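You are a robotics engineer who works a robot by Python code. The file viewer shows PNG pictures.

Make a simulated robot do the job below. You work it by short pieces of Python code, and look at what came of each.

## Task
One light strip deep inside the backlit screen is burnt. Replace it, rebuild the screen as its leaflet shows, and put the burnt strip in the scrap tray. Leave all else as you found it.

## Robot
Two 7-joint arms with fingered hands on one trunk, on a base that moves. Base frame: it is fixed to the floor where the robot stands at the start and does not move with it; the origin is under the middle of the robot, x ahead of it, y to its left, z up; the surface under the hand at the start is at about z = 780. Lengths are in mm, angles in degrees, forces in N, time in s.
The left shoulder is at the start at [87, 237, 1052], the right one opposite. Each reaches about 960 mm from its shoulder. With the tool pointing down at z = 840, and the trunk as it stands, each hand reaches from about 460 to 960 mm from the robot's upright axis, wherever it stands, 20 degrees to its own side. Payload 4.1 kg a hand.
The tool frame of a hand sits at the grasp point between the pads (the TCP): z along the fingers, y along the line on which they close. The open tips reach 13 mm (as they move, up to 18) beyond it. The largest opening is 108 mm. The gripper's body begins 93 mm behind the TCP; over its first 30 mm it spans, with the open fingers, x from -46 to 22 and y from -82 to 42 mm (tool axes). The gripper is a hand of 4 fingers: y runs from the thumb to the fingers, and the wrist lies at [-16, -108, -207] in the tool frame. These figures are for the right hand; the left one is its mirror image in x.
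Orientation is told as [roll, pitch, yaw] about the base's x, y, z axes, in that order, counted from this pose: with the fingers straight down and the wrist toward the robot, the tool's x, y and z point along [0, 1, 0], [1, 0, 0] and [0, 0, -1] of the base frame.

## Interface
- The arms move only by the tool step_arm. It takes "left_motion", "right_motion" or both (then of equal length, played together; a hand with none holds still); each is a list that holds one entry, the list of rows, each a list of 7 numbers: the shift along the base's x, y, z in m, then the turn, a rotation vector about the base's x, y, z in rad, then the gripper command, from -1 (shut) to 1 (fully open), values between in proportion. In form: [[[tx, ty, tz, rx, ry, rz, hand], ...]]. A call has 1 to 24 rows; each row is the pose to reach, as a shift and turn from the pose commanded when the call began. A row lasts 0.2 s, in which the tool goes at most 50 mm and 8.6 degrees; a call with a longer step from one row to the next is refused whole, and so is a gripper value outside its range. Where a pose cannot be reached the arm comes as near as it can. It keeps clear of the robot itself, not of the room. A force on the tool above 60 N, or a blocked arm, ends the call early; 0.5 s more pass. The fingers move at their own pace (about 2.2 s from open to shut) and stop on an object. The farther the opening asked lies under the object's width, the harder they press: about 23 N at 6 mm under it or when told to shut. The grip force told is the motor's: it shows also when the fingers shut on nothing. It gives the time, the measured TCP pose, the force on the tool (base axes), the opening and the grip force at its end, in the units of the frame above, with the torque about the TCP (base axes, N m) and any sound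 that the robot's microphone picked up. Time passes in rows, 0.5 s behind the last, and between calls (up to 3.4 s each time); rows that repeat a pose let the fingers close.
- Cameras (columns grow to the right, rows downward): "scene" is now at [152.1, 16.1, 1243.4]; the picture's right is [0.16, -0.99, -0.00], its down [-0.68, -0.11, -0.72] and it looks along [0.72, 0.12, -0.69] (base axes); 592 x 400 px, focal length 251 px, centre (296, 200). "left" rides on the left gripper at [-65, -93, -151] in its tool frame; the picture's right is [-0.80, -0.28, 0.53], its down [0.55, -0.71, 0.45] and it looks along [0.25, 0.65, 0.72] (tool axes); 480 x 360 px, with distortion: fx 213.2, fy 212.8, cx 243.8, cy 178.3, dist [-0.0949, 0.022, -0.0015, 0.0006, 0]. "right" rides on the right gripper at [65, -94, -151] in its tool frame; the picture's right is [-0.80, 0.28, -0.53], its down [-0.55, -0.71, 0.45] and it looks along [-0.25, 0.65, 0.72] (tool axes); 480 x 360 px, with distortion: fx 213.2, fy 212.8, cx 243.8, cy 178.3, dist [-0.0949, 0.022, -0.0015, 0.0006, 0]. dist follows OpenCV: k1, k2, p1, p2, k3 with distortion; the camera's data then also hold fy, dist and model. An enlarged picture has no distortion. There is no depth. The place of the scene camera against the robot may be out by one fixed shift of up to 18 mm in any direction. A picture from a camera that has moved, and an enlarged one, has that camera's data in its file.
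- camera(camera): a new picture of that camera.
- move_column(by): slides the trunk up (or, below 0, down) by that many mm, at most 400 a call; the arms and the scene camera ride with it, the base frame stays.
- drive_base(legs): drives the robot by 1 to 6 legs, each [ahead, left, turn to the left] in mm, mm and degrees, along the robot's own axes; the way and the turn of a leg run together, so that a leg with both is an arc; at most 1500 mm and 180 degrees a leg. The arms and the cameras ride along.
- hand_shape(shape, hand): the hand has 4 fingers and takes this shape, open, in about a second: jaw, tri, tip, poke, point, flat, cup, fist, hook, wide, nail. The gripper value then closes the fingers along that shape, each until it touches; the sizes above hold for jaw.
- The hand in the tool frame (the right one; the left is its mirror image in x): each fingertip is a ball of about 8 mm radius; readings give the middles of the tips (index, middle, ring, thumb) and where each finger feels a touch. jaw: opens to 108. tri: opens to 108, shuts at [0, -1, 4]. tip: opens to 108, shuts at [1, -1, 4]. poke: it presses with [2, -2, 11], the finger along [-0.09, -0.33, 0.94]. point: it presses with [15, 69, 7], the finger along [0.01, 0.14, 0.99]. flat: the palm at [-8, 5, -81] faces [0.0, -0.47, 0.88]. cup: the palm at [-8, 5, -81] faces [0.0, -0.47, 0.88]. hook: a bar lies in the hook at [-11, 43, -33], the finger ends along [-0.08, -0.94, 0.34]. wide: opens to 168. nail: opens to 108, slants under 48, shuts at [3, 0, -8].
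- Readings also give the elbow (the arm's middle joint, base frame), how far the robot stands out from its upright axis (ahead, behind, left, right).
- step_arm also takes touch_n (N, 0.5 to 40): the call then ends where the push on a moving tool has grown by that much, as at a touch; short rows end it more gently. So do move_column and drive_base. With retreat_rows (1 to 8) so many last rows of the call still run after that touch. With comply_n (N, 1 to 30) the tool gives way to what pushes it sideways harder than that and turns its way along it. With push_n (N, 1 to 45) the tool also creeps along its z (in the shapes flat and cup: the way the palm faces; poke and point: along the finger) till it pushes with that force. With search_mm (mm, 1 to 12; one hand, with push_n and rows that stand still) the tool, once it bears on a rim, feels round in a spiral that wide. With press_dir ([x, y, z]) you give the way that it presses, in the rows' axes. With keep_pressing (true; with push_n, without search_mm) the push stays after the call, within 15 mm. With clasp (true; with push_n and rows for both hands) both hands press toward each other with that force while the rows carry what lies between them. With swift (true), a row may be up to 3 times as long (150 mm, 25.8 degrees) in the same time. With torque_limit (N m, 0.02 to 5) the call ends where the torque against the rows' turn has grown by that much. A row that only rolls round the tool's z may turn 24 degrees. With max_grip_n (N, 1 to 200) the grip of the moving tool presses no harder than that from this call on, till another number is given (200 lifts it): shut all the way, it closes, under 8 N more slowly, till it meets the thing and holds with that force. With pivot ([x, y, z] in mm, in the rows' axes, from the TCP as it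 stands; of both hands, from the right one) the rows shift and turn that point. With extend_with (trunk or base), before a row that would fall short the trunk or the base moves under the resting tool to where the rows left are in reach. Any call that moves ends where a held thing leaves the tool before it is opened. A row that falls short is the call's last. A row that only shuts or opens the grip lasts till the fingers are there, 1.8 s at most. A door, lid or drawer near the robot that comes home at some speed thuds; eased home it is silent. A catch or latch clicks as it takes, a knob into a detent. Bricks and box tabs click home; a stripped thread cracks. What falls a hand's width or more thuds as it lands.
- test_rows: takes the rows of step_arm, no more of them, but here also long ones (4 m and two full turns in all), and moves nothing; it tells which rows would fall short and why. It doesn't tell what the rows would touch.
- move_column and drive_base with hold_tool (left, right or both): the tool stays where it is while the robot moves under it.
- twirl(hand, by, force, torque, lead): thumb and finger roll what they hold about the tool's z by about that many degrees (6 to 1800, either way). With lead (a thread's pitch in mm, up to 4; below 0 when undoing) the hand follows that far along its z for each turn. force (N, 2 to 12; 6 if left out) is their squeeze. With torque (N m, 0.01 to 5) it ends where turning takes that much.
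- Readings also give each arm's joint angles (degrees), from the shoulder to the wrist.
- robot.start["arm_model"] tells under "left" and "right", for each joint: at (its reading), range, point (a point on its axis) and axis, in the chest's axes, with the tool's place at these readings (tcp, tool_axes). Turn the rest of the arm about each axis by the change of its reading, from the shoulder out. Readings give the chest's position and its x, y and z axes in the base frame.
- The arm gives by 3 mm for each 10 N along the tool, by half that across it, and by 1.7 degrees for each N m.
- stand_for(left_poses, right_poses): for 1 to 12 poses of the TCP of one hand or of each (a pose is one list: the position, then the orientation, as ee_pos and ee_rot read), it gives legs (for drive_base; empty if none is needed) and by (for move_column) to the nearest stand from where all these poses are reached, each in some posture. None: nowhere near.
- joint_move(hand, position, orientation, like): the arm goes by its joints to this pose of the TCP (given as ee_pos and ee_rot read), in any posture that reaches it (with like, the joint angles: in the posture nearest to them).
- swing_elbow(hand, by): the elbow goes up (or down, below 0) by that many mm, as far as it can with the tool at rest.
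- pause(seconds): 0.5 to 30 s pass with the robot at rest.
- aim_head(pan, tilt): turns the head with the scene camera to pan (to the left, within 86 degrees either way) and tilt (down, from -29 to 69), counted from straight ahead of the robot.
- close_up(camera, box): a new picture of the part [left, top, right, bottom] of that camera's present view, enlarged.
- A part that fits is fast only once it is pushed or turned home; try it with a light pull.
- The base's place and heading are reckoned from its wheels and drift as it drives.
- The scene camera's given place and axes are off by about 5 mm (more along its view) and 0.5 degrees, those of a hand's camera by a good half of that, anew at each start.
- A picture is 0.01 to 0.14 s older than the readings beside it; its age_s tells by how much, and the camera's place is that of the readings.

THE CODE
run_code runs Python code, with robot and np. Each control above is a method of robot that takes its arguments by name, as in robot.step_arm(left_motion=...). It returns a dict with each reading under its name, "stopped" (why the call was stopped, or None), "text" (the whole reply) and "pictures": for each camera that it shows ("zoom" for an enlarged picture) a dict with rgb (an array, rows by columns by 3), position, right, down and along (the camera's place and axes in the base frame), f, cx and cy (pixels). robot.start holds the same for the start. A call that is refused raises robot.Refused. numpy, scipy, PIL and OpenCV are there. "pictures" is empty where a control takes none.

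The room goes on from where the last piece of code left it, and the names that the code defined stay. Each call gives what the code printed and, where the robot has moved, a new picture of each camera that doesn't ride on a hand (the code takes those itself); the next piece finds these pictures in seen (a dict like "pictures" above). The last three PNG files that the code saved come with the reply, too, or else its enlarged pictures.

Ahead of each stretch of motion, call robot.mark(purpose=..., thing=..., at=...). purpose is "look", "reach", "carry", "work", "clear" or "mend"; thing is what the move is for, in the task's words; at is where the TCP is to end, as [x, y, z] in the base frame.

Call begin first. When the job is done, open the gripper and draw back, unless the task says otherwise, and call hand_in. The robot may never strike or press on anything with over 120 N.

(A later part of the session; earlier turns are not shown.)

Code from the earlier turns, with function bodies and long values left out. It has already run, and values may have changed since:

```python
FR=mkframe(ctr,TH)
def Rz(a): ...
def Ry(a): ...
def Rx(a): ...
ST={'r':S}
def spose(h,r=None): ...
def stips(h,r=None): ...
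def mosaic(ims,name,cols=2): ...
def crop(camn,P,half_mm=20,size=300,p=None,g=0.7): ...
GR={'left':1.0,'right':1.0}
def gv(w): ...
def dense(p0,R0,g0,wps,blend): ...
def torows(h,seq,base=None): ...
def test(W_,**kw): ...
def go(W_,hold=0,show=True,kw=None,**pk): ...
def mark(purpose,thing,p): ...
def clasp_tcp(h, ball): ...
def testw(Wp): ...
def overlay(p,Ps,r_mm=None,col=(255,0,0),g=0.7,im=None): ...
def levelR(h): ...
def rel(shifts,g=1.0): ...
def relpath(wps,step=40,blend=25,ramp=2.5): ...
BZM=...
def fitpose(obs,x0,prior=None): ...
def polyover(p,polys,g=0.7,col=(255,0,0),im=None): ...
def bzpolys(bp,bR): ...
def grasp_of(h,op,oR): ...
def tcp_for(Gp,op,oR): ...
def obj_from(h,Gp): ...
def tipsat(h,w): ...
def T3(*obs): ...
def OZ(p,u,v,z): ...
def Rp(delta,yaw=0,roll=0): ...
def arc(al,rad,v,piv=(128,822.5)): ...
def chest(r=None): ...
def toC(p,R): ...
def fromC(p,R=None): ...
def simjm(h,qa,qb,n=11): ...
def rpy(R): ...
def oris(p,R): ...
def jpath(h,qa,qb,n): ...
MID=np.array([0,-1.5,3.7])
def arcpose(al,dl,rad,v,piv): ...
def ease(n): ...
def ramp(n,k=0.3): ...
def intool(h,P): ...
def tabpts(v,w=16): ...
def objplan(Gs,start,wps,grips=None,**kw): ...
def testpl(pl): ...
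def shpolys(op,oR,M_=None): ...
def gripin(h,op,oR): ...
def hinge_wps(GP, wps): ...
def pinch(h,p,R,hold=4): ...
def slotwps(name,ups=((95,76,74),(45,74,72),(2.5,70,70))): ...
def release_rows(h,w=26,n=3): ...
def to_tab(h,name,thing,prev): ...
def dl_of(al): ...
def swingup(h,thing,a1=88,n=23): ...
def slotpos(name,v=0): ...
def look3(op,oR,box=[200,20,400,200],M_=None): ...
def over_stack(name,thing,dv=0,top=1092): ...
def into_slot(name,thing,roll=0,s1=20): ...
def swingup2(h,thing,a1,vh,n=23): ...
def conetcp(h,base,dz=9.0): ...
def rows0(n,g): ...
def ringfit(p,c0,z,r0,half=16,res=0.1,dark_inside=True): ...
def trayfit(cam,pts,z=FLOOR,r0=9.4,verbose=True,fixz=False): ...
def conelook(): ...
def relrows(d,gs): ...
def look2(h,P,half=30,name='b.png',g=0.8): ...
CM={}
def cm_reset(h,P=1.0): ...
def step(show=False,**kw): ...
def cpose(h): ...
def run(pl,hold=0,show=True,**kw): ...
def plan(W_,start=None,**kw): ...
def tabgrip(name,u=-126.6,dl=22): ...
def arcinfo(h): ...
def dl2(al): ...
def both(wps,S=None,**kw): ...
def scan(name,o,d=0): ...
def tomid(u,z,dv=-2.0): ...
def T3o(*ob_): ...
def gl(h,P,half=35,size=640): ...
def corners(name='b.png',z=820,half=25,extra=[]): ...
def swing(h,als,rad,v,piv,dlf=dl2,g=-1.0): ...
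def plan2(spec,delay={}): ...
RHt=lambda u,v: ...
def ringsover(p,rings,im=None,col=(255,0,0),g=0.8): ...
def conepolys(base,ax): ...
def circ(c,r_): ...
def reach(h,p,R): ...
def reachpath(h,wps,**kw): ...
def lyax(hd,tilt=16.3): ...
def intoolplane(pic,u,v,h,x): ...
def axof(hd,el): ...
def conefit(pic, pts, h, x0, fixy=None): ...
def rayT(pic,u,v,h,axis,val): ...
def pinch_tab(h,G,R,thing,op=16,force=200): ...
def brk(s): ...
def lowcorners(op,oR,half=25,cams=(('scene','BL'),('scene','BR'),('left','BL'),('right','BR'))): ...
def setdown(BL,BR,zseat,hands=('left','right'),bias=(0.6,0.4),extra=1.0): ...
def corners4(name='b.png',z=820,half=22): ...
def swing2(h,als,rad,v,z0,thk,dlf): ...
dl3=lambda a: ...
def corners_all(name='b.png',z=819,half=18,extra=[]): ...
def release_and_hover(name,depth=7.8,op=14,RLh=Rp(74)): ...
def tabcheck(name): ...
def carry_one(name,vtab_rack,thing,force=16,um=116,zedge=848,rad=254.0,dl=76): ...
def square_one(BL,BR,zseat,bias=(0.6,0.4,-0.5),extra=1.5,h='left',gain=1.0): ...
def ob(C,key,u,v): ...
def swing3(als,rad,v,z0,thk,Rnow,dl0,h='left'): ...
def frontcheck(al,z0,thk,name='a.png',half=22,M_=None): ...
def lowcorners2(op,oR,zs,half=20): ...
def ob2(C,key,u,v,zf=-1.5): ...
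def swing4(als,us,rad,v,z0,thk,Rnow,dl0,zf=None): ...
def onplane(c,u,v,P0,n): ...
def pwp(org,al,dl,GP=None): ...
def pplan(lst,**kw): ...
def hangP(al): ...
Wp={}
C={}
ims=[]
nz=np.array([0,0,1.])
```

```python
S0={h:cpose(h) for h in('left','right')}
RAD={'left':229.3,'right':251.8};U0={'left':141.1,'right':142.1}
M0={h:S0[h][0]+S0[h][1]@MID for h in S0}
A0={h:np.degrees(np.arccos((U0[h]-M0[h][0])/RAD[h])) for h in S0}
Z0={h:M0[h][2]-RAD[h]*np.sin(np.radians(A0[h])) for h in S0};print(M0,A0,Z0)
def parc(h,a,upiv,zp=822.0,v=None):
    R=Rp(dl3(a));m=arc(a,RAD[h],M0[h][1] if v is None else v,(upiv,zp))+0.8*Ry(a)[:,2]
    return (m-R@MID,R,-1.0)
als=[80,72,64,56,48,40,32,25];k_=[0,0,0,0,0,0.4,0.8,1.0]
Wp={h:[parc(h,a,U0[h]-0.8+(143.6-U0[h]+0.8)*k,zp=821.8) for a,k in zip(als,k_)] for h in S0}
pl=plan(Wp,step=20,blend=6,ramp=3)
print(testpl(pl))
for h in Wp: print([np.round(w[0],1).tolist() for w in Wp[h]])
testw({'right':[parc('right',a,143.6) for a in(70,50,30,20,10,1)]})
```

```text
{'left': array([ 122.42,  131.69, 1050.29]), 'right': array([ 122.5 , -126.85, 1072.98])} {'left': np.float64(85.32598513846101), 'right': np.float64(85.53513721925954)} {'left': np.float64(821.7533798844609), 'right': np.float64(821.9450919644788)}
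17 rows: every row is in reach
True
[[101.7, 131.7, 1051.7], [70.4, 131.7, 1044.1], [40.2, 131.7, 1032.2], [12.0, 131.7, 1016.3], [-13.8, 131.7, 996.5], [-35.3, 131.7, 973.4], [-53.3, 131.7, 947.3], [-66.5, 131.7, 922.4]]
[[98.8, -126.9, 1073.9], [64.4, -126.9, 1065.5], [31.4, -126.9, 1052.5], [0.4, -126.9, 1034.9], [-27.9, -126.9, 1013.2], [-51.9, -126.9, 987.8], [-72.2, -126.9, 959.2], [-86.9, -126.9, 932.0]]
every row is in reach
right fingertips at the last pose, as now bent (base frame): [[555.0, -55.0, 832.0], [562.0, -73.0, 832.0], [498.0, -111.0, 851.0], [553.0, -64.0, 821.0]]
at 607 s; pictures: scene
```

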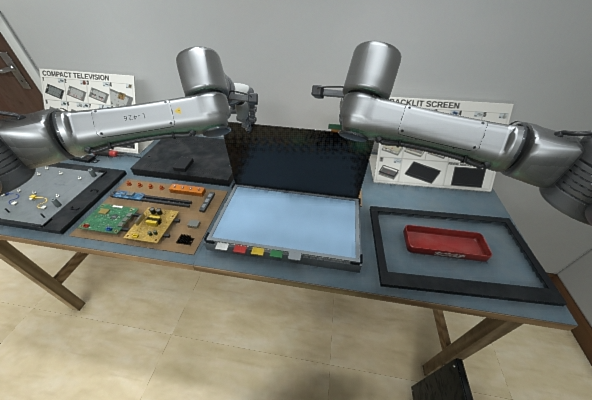

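```python
mark('carry','panel',Wp['right'][-1][0])
r=run(pl,hold=2)
corners4(z=823)
o=frontcheck(25,822,1.6)
```

```text
t 611.1 stopped: None
  left S [-65.46 131.57 924.  ] F [ 0.83  2.25 -1.2 ] T [0.07, -0.04, -0.01] open 0.0 grip 17.9 q [20, 60, -66, 119, -67, -71, 115]
  right S [ -88.95 -126.25  931.3 ] F [-1.03 -1.56  0.8 ] T [-0.08, -0.04, 0.03] open 0.1 grip 17.9 q [48, 29, -97, 113, -55, -105, 101]
   left_mean force [-0.42, 0.9, -2.16]
   left_touch [[-9.9, 1.1, 3.7], [7.5, -0.1, 3.3], None, [-0.1, -1.8, 3.3]]
   right_mean force [-0.32, -0.49, 0.68]
   right_touch [[8.7, -0.2, 3.9], [-8.0, -0.6, 3.8], None, [0.7, -2.6, 2.9]]
   left joints allow a turn about the tool's z of [280.0, -150.0]
   right joints allow a turn about the tool's z of [90.0, -180.0]
   err left [ 1.04 -0.13  1.55] cmd err [ 0.47 -0.06  0.7 ] [0.27, 0.24, 0.08]
   err right [-2.07  0.6  -0.65] cmd err [-1.45  0.42 -0.46] [-0.0, -0.16, -0.16]
at 611 s; pictures: scene, b.png, a.png
```

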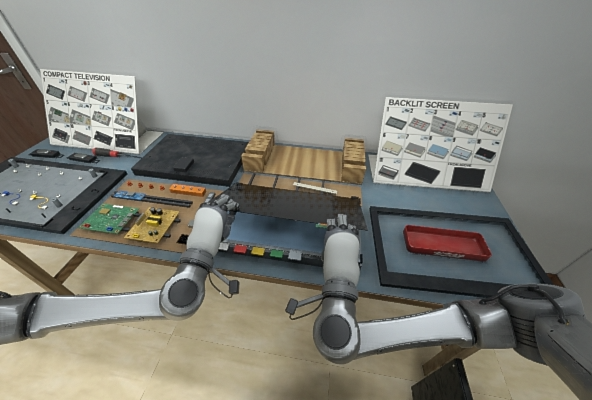

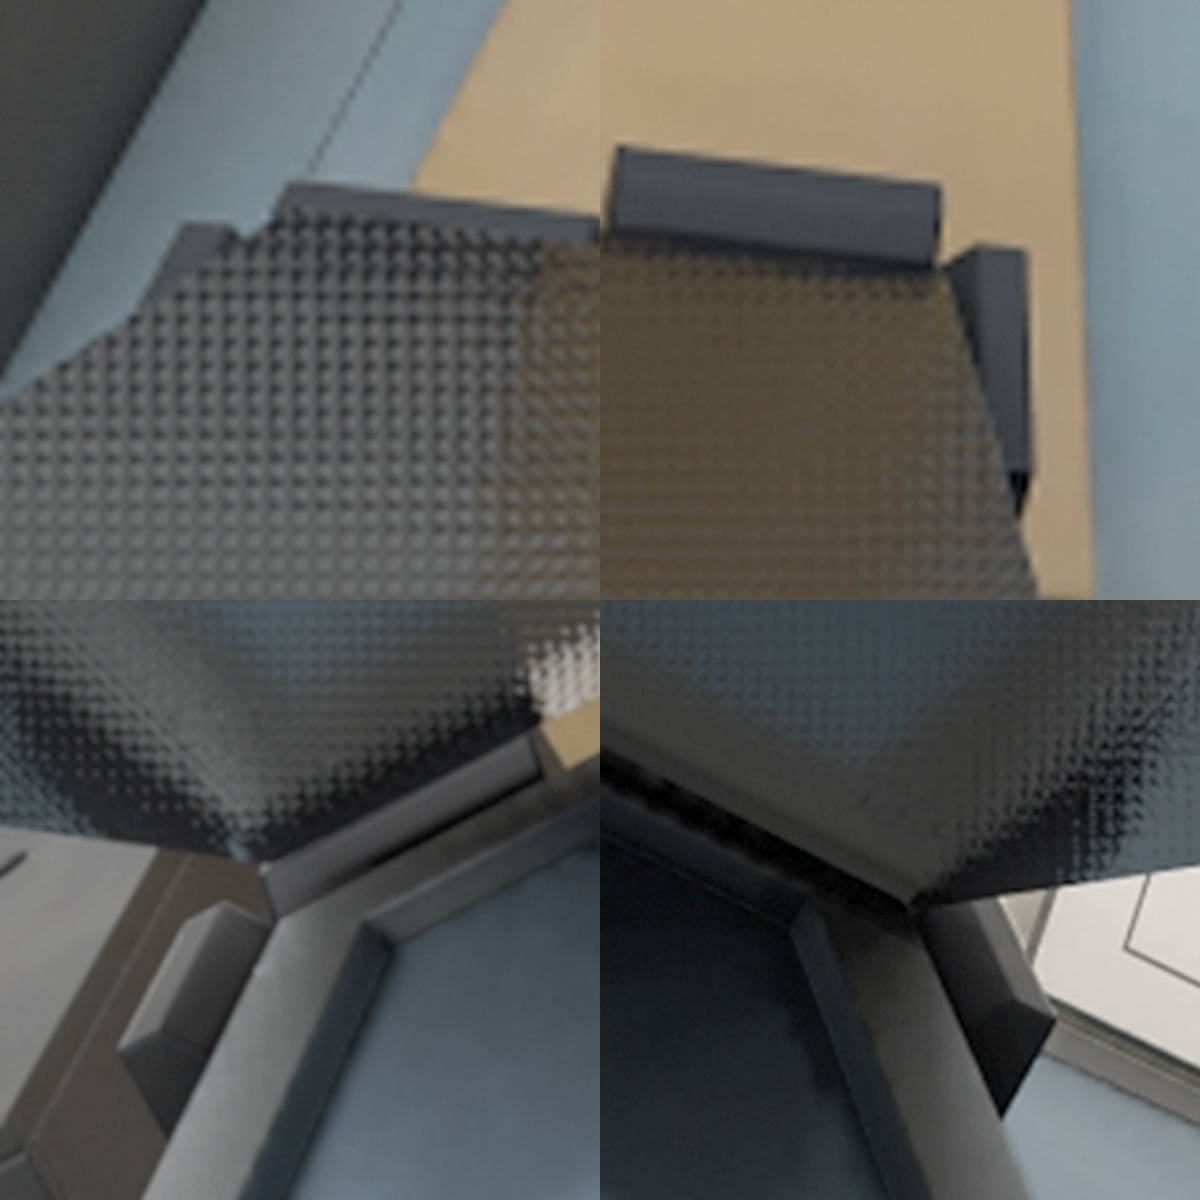

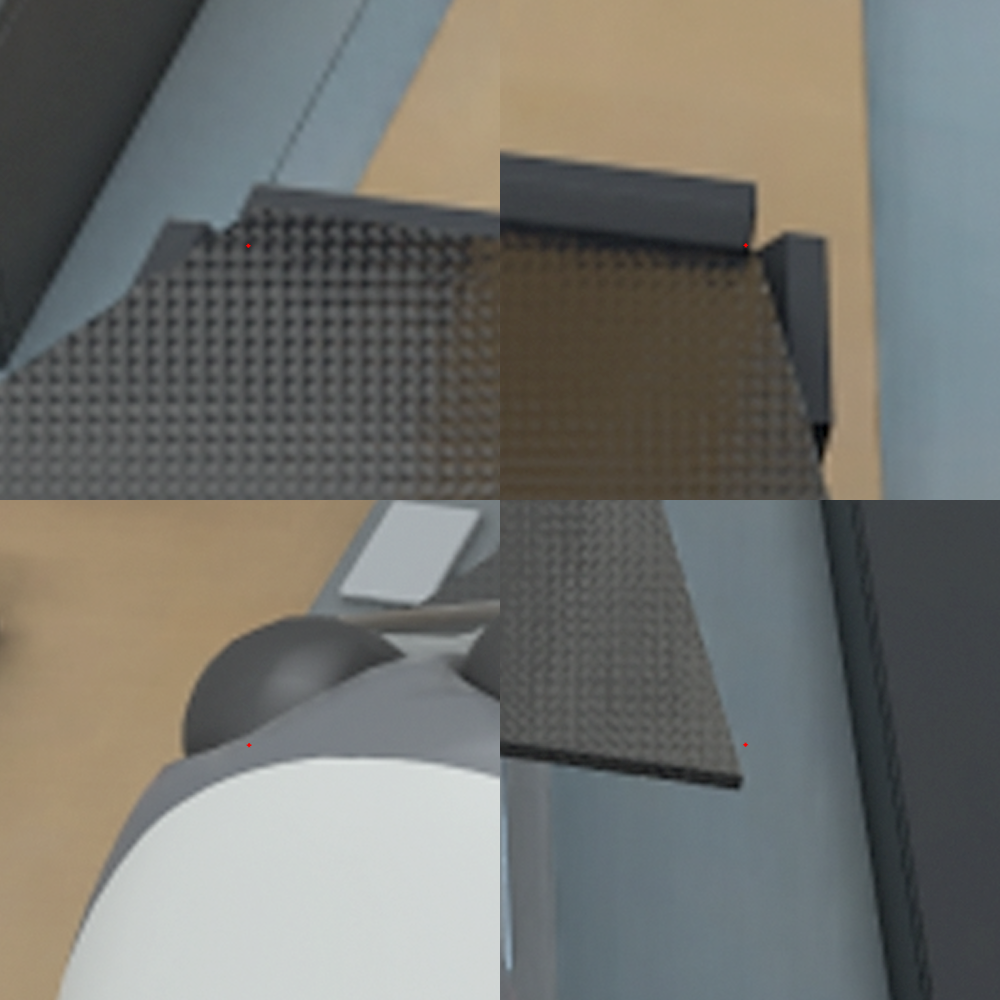

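```python
for h in('left','right'):
    F=np.array(ST['r'][h+'_mean force'])@FR['R'];CM[h]=spose(h)[0]-0.2*F;print(h,CM[h])
Wp={h:[parc(h,a,up,zp=822.0,v=M0[h][1]+0.2) for a,up in ((21,143.0),(15,143.4))] for h in S0}
mark('carry','panel',Wp['right'][-1][0])
r=go(Wp,step=10,blend=3,ramp=2,hold=2)
corners4(z=823)
o=frontcheck(15,822,1.6)
```

```text
left [-65.43 131.37 924.43]
right [ -88.86 -126.18  931.16]
t 613.4 stopped: None
  left S [-81.24 131.82 884.8 ] F [ 1.52 -0.17  0.8 ] T [0.03, -0.05, -0.02] open 0.0 grip 18.5 q [17, 58, -68, 111, -78, -73, 123]
  right S [-101.11 -127.8   891.1 ] F [-0.12 -1.01 -2.2 ] T [-0.09, -0.04, 0.04] open 0.1 grip 18.2 q [37, 27, -91, 105, -68, -97, 102]
   left_mean force [0.19, -0.85, 0.81]
   left_touch [[-9.6, -0.2, 4.1], [6.6, 0.3, 4.7], None, [-0.8, -2.9, 2.2]]
   right_mean force [-0.14, 0.4, -2.13]
   right_touch [[9.2, -1.0, 3.3], [-8.1, -0.8, 3.3], None, [1.1, -3.4, 1.8]]
   left joints allow a turn about the tool's z of [270.0, -160.0]
   right joints allow a turn about the tool's z of [100.0, -190.0]
   err left [-0.51 -0.07 -0.12] cmd err [-0.35 -0.05 -0.08] [-0.11, -0.1, -0.24]
   err right [ 1.35 -1.15  0.36] cmd err [ 0.37 -0.32  0.1 ] [0.0, 0.3, -0.06]
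at 613 s; pictures: scene, b.png, a.png
```

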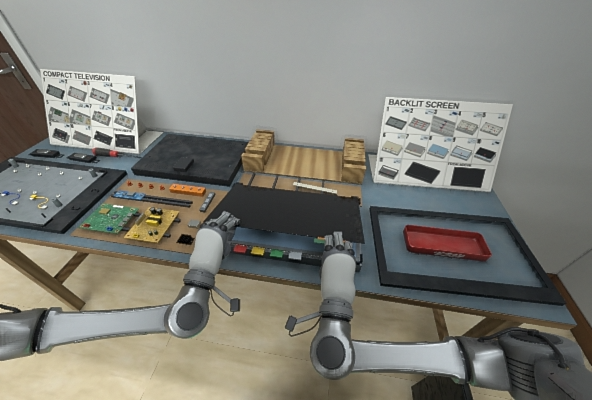

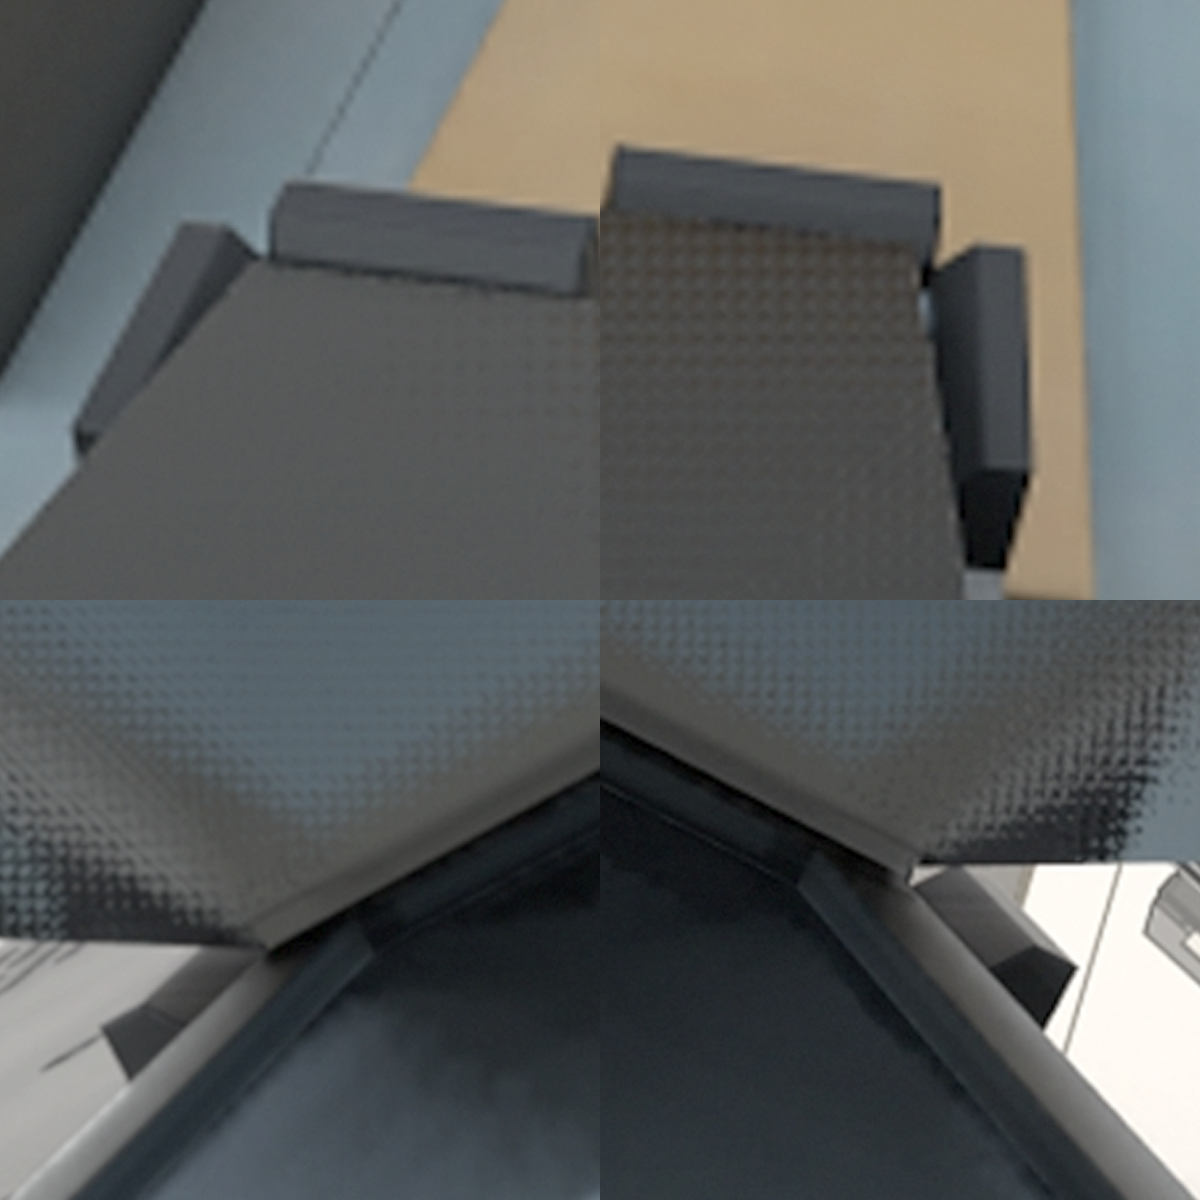

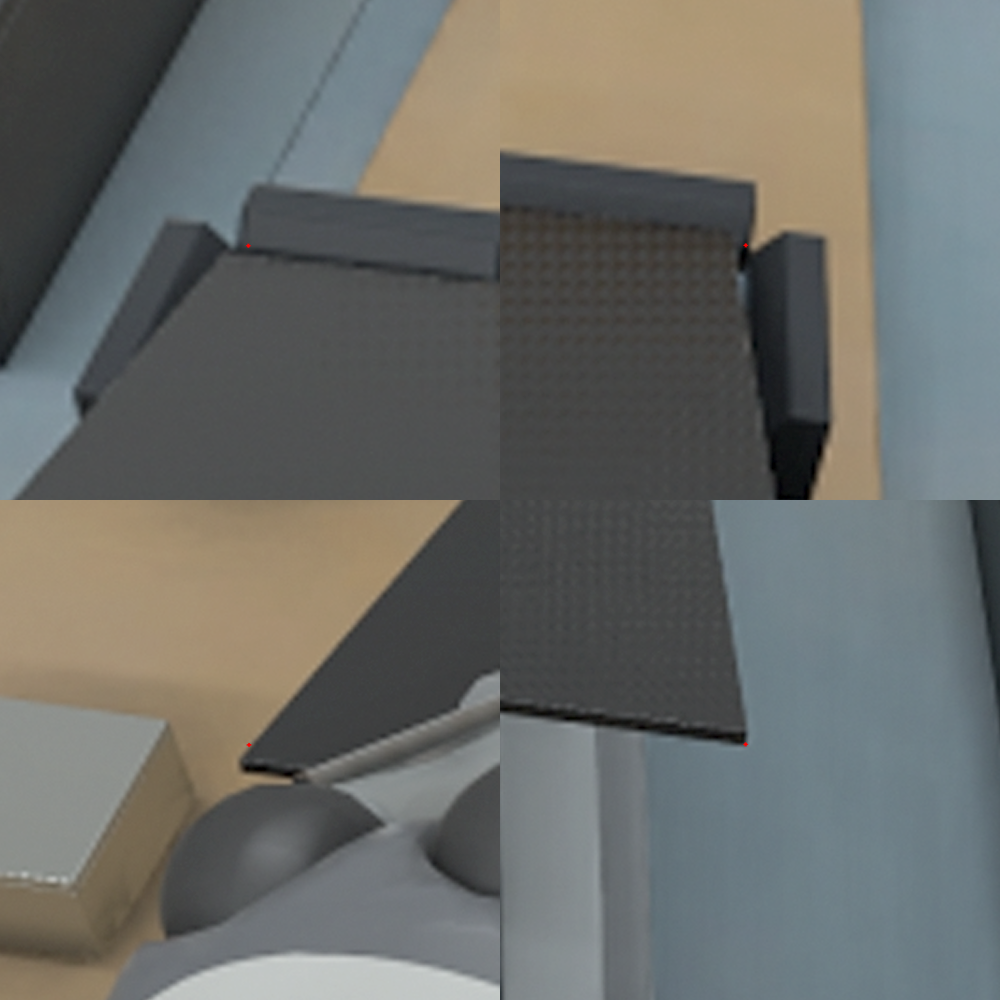

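```python
import linecache
bp,bR=np.array([17,-473,795.]),Rz(2.5)
Dd={k:bp+bR@v for k,v in BZM.items()}
C={};ims=[]
ks=['bez_FL','bez_FLin','bez_FRin','bez_NL','bez_NLin','bez_NRin','bez_NR','bez_FR']
for i,k in enumerate(ks):
    o=crop('scene',Dd[k],20,400);o['off']=((i%4)*400,(i//4)*400);C[k]=o
    ims.append(polyover(o,bzpolys(bp,bR),0.55))
mosaic(ims,'a.png',4)
for h in('left','right'):
    s=1 if h=='left' else -1
    for yaw in(90,-90):
        R=Rp(90,yaw)
        ws=[(np.array([-40,(100 if h=='left' else -300),1000.]),Rp(70,yaw/2),0.),(np.array([8,-473+s*208,900.]),R,0.),(np.array([8,-473+s*208,796.]),R,0.),(np.array([8,-473+s*208,870.]),R,0.),(np.array([7,-235+s*208,870.]),R,0.),(np.array([7,2.5+s*208,870.]),R,0.),(np.array([7,2.5+s*208,830.]),R,0.)]
        print(h,yaw);rr=robot.test_rows(**{h+'_motion':[torows(h,ws)]});print(rr['text'][:600])
```

```text
left 90
left hand would fall short: row 2, 3, 4, 5, 6 (row 2: the arm would meet the robot's body; short by 313.0 mm and 41.0 degrees; another posture of the arm reaches the last pose; with extend_with the robot looks for a place from which the rows are in reach)
left fingertips at the last pose, as now bent (base frame): [[571.0, 300.0, 825.0], [555.0, 294.0, 826.0], [539.0, 279.0, 900.0], [566.0, 285.0, 826.0]]
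left -90
every row is in reach
left fingertips at the last pose, as now bent (base frame): [[555.0, 285.0, 825.0], [571.0, 291.0, 826.0], [587.0, 306.0, 900.0], [559.0, 300.0, 826.0]]
right 90
right hand would fall short: row 3, 4 (row 3: the arm is stretched; short by 47.0 mm and 0.0 degrees; another posture of the arm reaches the last pose; with extend_with the robot looks for a place from which the rows are in reach)
right fingertips at the last pose, as now bent (base frame): [[680.0, -101.0, 827.0], [697.0, -97.0, 827.0], [718.0, -99.0, 901.0], [692.0, -111.0, 827.0]]
right -90
right hand would fall short: row 6, 7 (row 6: the arm would meet the robot's body; short by 148.0 mm and 0.0 degrees; another posture of the arm reaches the last pose; with extend_with the robot looks for a place from which the rows are in reach)
right fingertips at the last pose, as now bent (base frame): [[701.0, -105.0, 827.0], [684.0, -109.0, 827.0], [663.0, -107.0, 901.0], [689.0, -95.0, 827.0]]
at 613 s; pictures: scene, a.png
```

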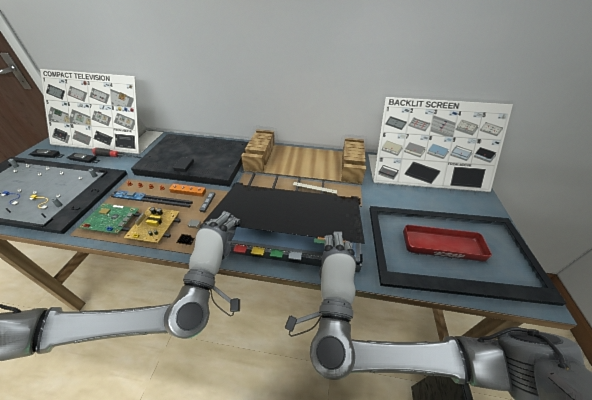

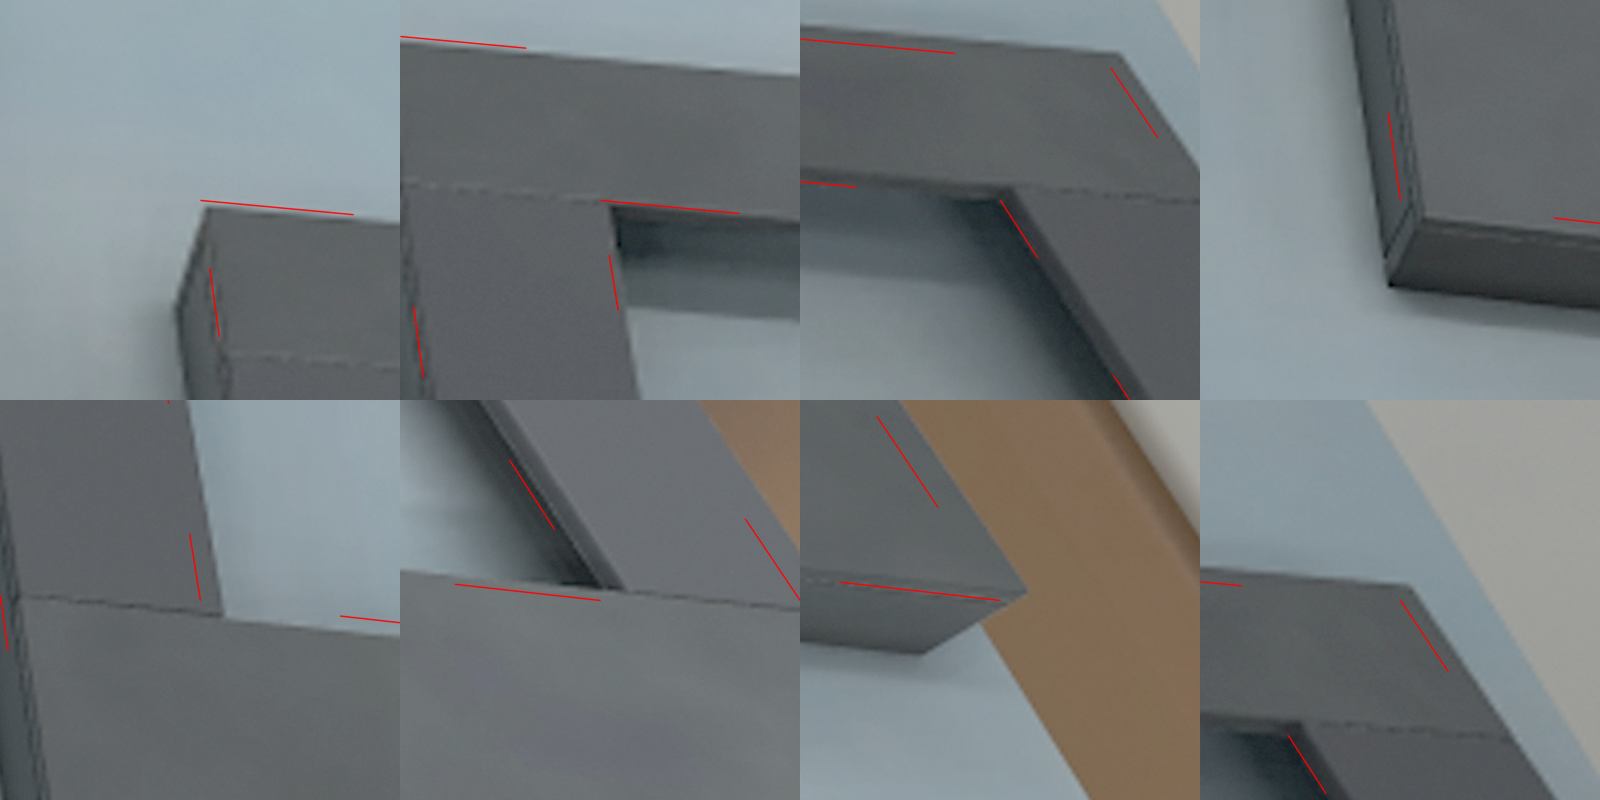

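```python
obsB=[(BZM[k],C[k],u-C[k]['off'][0],v-C[k]['off'][1]) for k,(u,v) in dict(bez_FL=(205,207),bez_FLin=(609,205),bez_FRin=(1013,187),bez_NL=(1418,216),bez_NLin=(224,615),bez_NRin=(627,590),bez_NR=(1027,591),bez_FR=(1410,586)).items()]
bp,bR=fitpose(obsB,[17,-473,795,0,0,2.5],prior=np.array([0,0,20,30,30,0]))
p,R=cpose('left');g0=GR['left'];GR['left']=gv(16)
back=np.array([-27,0,7.])
plL=[(p,R,gv(16))]*2+plan({'left':[(p+back,R,gv(16)),(p+back+[-6,0,35],Rp(34),gv(30)),(np.array([-90,125,990.]),Rp(70),gv(56))]},step=26,blend=16,ramp=2.5)['left']
CM['right']=spose('right')[0]+[0,0,0.2]
plR=plan({'right':[parc('right',a,143.5,zp=822.0,v=-127.2) for a in(11,6)]},step=12,blend=3,ramp=2)['right']
n_=len(plL);plR=[(*cpose('right'),-1.0)]*5+plR
n_=max(n_,len(plR));pl={'left':plL+[plL[-1]]*(n_-len(plL)),'right':plR+[plR[-1]]*(n_-len(plR))}
if not testpl(pl): GR['left']=g0
else:
    mark('carry','panel',plR[-1][0])
    r=run(pl,hold=2)
    corners4(z=823);o=frontcheck(6,822,1.6)
```

```text
fit [17.01, -474.57, 795.25, -0.18, -0.05, 2.76] res [4.7, 3.6, 1.9, 4.8, -0.9, 1.2, 4.5, -0.9, -3.0, -1.7, -5.0, 0.6, -3.5, -1.3, 1.2, 0.9, 0.0, -0.0, 4.9, -5.3, -1.5, 0.0]
12 rows: left hand would fall short: row 10, 11, 12 (row 10: joint 4 at its end (1 is at the shoulder); short by 14.0 mm and 7.0 degrees; another posture of the arm reaches the last pose; with extend_with the robot looks for a place from which the rows are in reach)
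at 613 s; pictures: scene
```

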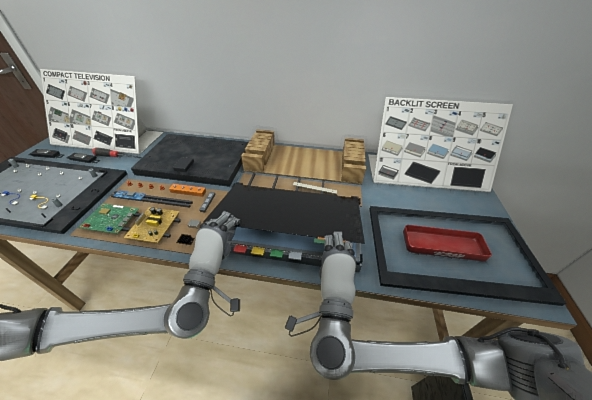

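```python
def bzg(h,bp,bR,GB): return (np.array(bp,float)+bR@GB[h][0],bR@GB[h][1])
def tp(h,wps,**kw):
    pl=plan({h:wps},**kw);n=len(pl[h]);ii=np.unique(np.round(np.linspace(0,n-1,min(n,24))).astype(int))
    r=robot.test_rows(**{h+'_motion':[torows(h,[pl[h][i] for i in ii])]});return n,r['text'].split('\n')[0][:300]
for vl,vr in((124,-150),(90,-110)):
    GB={'left':(np.array([-121,vl,0.]),Rp(86.5)),'right':(np.array([129,vr,0.]),Rp(91))}
    seq=[(bp+[0,0,60],bR),(bp,bR),(bp+[0,0,70],bR),(np.array([15,2.5,865]),np.eye(3)),(np.array([15,2.5,828]),np.eye(3))]
    p,R=cpose('left')
    print(vl,tp('left',[(p+back,R,0.),(p+back+[-6,0,35],Rp(34),0.),(np.array([-40,90,960.]),Rp(62),0.)]+[(*bzg('left',*s,GB),0.) for s in seq]))
    p,R=cpose('right')
    print(vr,tp('right',[(np.array([-135,-127,830.]),R,0.),(np.array([-140,-150,880.]),Rp(34),0.),(np.array([0,-400,930.]),Rp(70),0.)]+[(*bzg('right',*s,GB),0.) for s in seq]))
```

```text
124 (33, 'every row is in reach')
-150 (32, 'every row is in reach')
90 (34, 'every row is in reach')
-110 (31, 'every row is in reach')
at 613 s; pictures: scene
```

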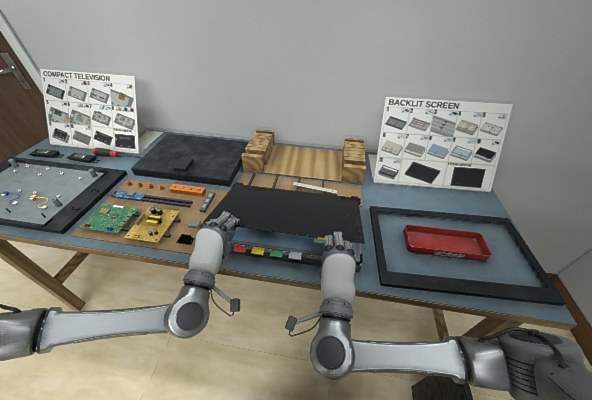

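```python
p,R=cpose('left');g0=GR['left'];GR['left']=gv(16)
plL=[(p,R,gv(16))]*2+plan({'left':[(p+back,R,gv(16)),(p+back+[-6,0,35],Rp(34),gv(26)),(np.array([-50,95,965.]),Rp(60),gv(52))]},step=26,blend=16,ramp=2.5)['left']
plR=plan({'right':[parc('right',a,143.5,zp=822.0,v=-127.2) for a in(11,6)]},step=12,blend=3,ramp=2)['right']
n_=len(plL);plR=[(*cpose('right'),-1.0)]*5+plR
n_=max(n_,len(plR));pl={'left':plL+[plL[-1]]*(n_-len(plL)),'right':plR+[plR[-1]]*(n_-len(plR))}
if not testpl(pl): GR['left']=g0
else:
    mark('carry','panel',plR[-1][0])
    r=run(pl,hold=2)
    corners4(z=823);o=frontcheck(6,822,1.6)
```

```text
11 rows: every row is in reach
t 617.5 stopped: None
  left S [-50.44  94.69 964.4 ] F [-0.6  -0.23 -0.5 ] T [-0.01, 0.03, 0.02] open 49.1 grip 0.0 q [36, 61, -63, 139, -10, -81, 86]
  right S [-110.27 -126.53  851.  ] F [-0.41  0.03 -1.4 ] T [-0.1, -0.05, 0.02] open 0.8 grip 18.2 q [34, 26, -93, 99, -71, -97, 107]
   left_mean force [0.27, -0.06, 0.08]
   right_mean force [0.1, -0.03, -1.73]
   right_touch [[8.6, -0.6, 5.0], [-11.1, -1.3, 4.4], None, [0.7, -2.6, 0.3]]
   left joints allow a turn about the tool's z of [100.0, -40.0]
   right joints allow a turn about the tool's z of [100.0, -200.0]
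   err left [-0.44 -0.31 -0.6 ] cmd err [-0.32 -0.23 -0.44] [-0.0, -0.3, -0.16]
   err right [-0.56  0.67 -0.89] cmd err [-0.29  0.34 -0.45] [-0.15, 0.1, 0.17]
at 618 s; pictures: scene, b.png, a.png
```

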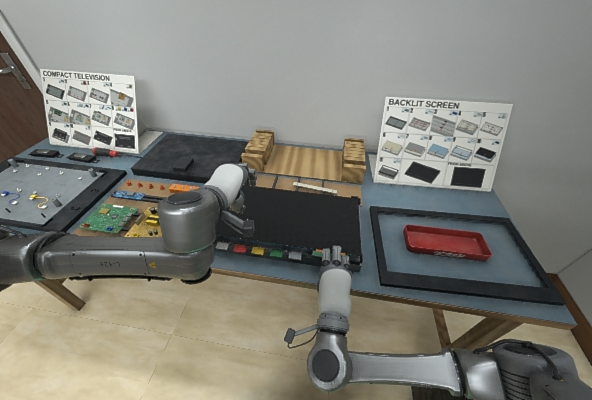

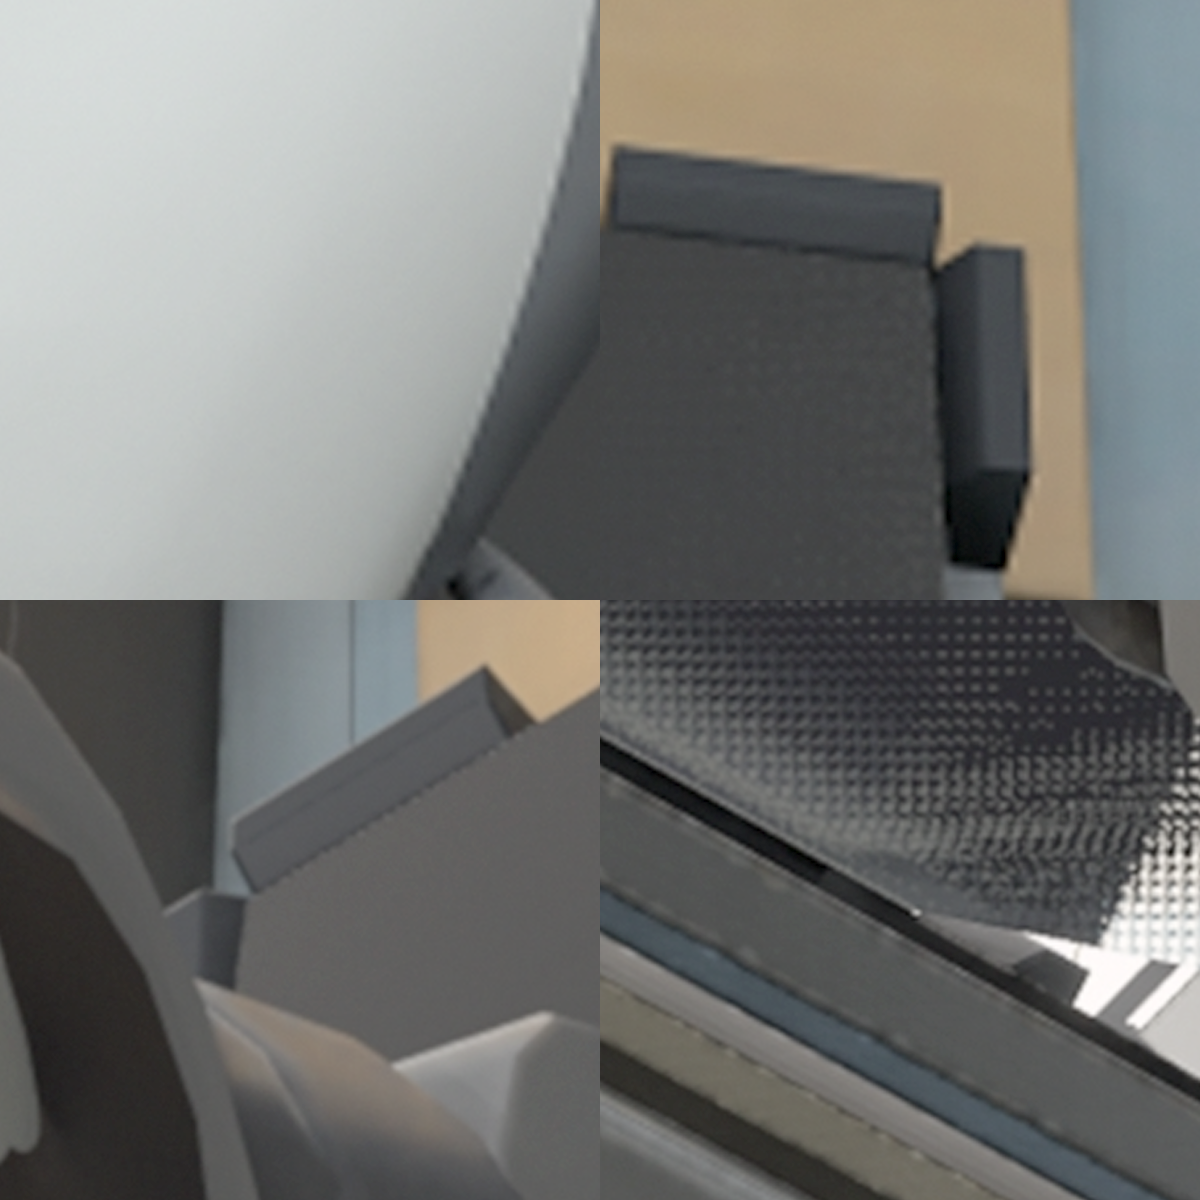

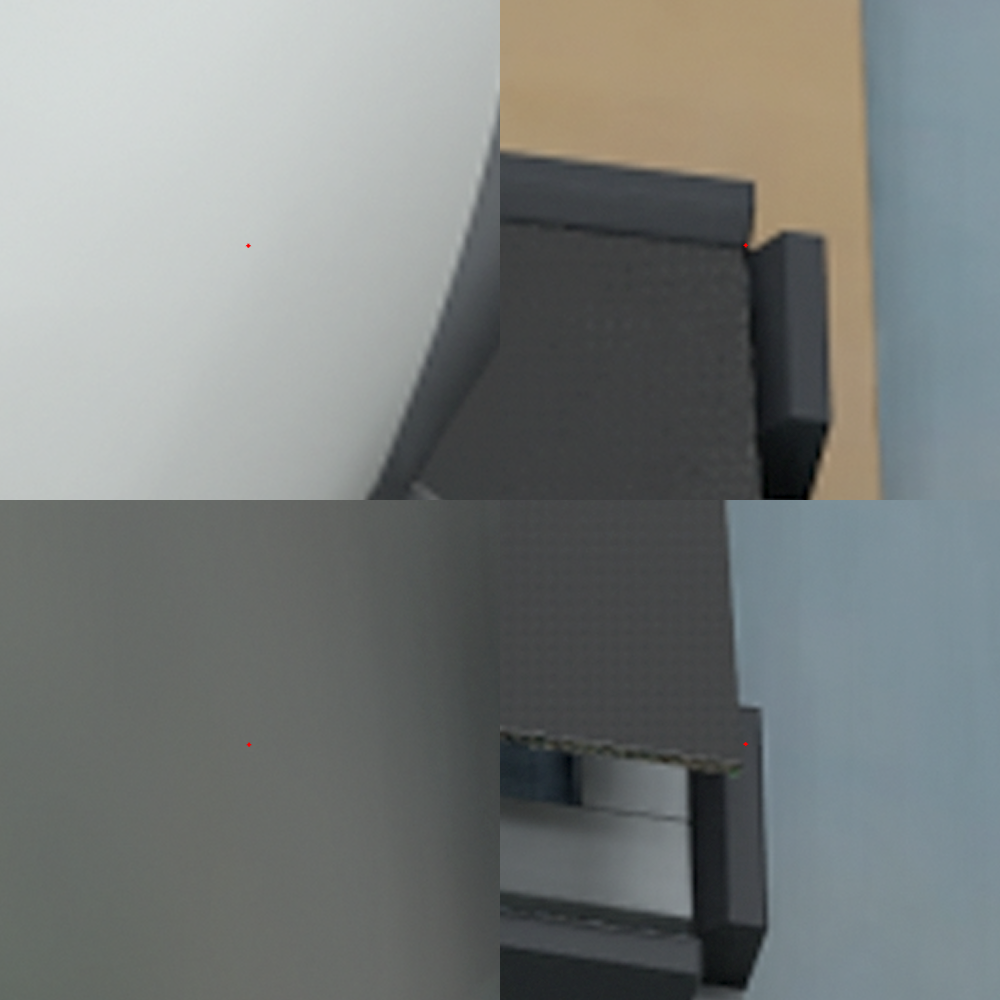

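```python
Wp=[parc('right',a,143.5,zp=822.0,v=-127.2) for a in(3,0.6)]
mark('carry','panel',Wp[-1][0])
r=go({'right':Wp},step=8,blend=3,hold=1,kw=dict(touch_n=4))
print(stips('right'))
corners_all('b.png',z=823,extra=[])
ims=[gl('left',(140,207,823),20),gl('left',(-94,207,823),20),gl('right',(-94,-202,823),20),gl('right',(-100,-127,820),30)];mosaic(ims,'a.png',2)
```

```text
t 619.4 stopped: None
  right S [-111.97 -127.24  828.3 ] F [ 0.75  0.7  -0.9 ] T [-0.17, -0.22, -0.02] open 0.9 grip 17.9 q [33, 25, -93, 95, -72, -97, 110]
   right_touch [[8.6, -0.5, 5.3], [-14.4, 0.7, 8.8], None, [0.2, -4.8, -2.3]]
   right joints allow a turn about the tool's z of [100.0, -200.0]
   err right [-0.82 -0.04  0.09] cmd err [-0.29 -0.01  0.03] [0.22, -0.2, -0.1]
[[-108.37 -118.06  831.64]
 [-108.44 -137.96  831.47]
 [-179.11 -153.51  850.83]
 [-112.85 -125.6   818.54]]
at 619 s; pictures: scene, b.png, a.png
```

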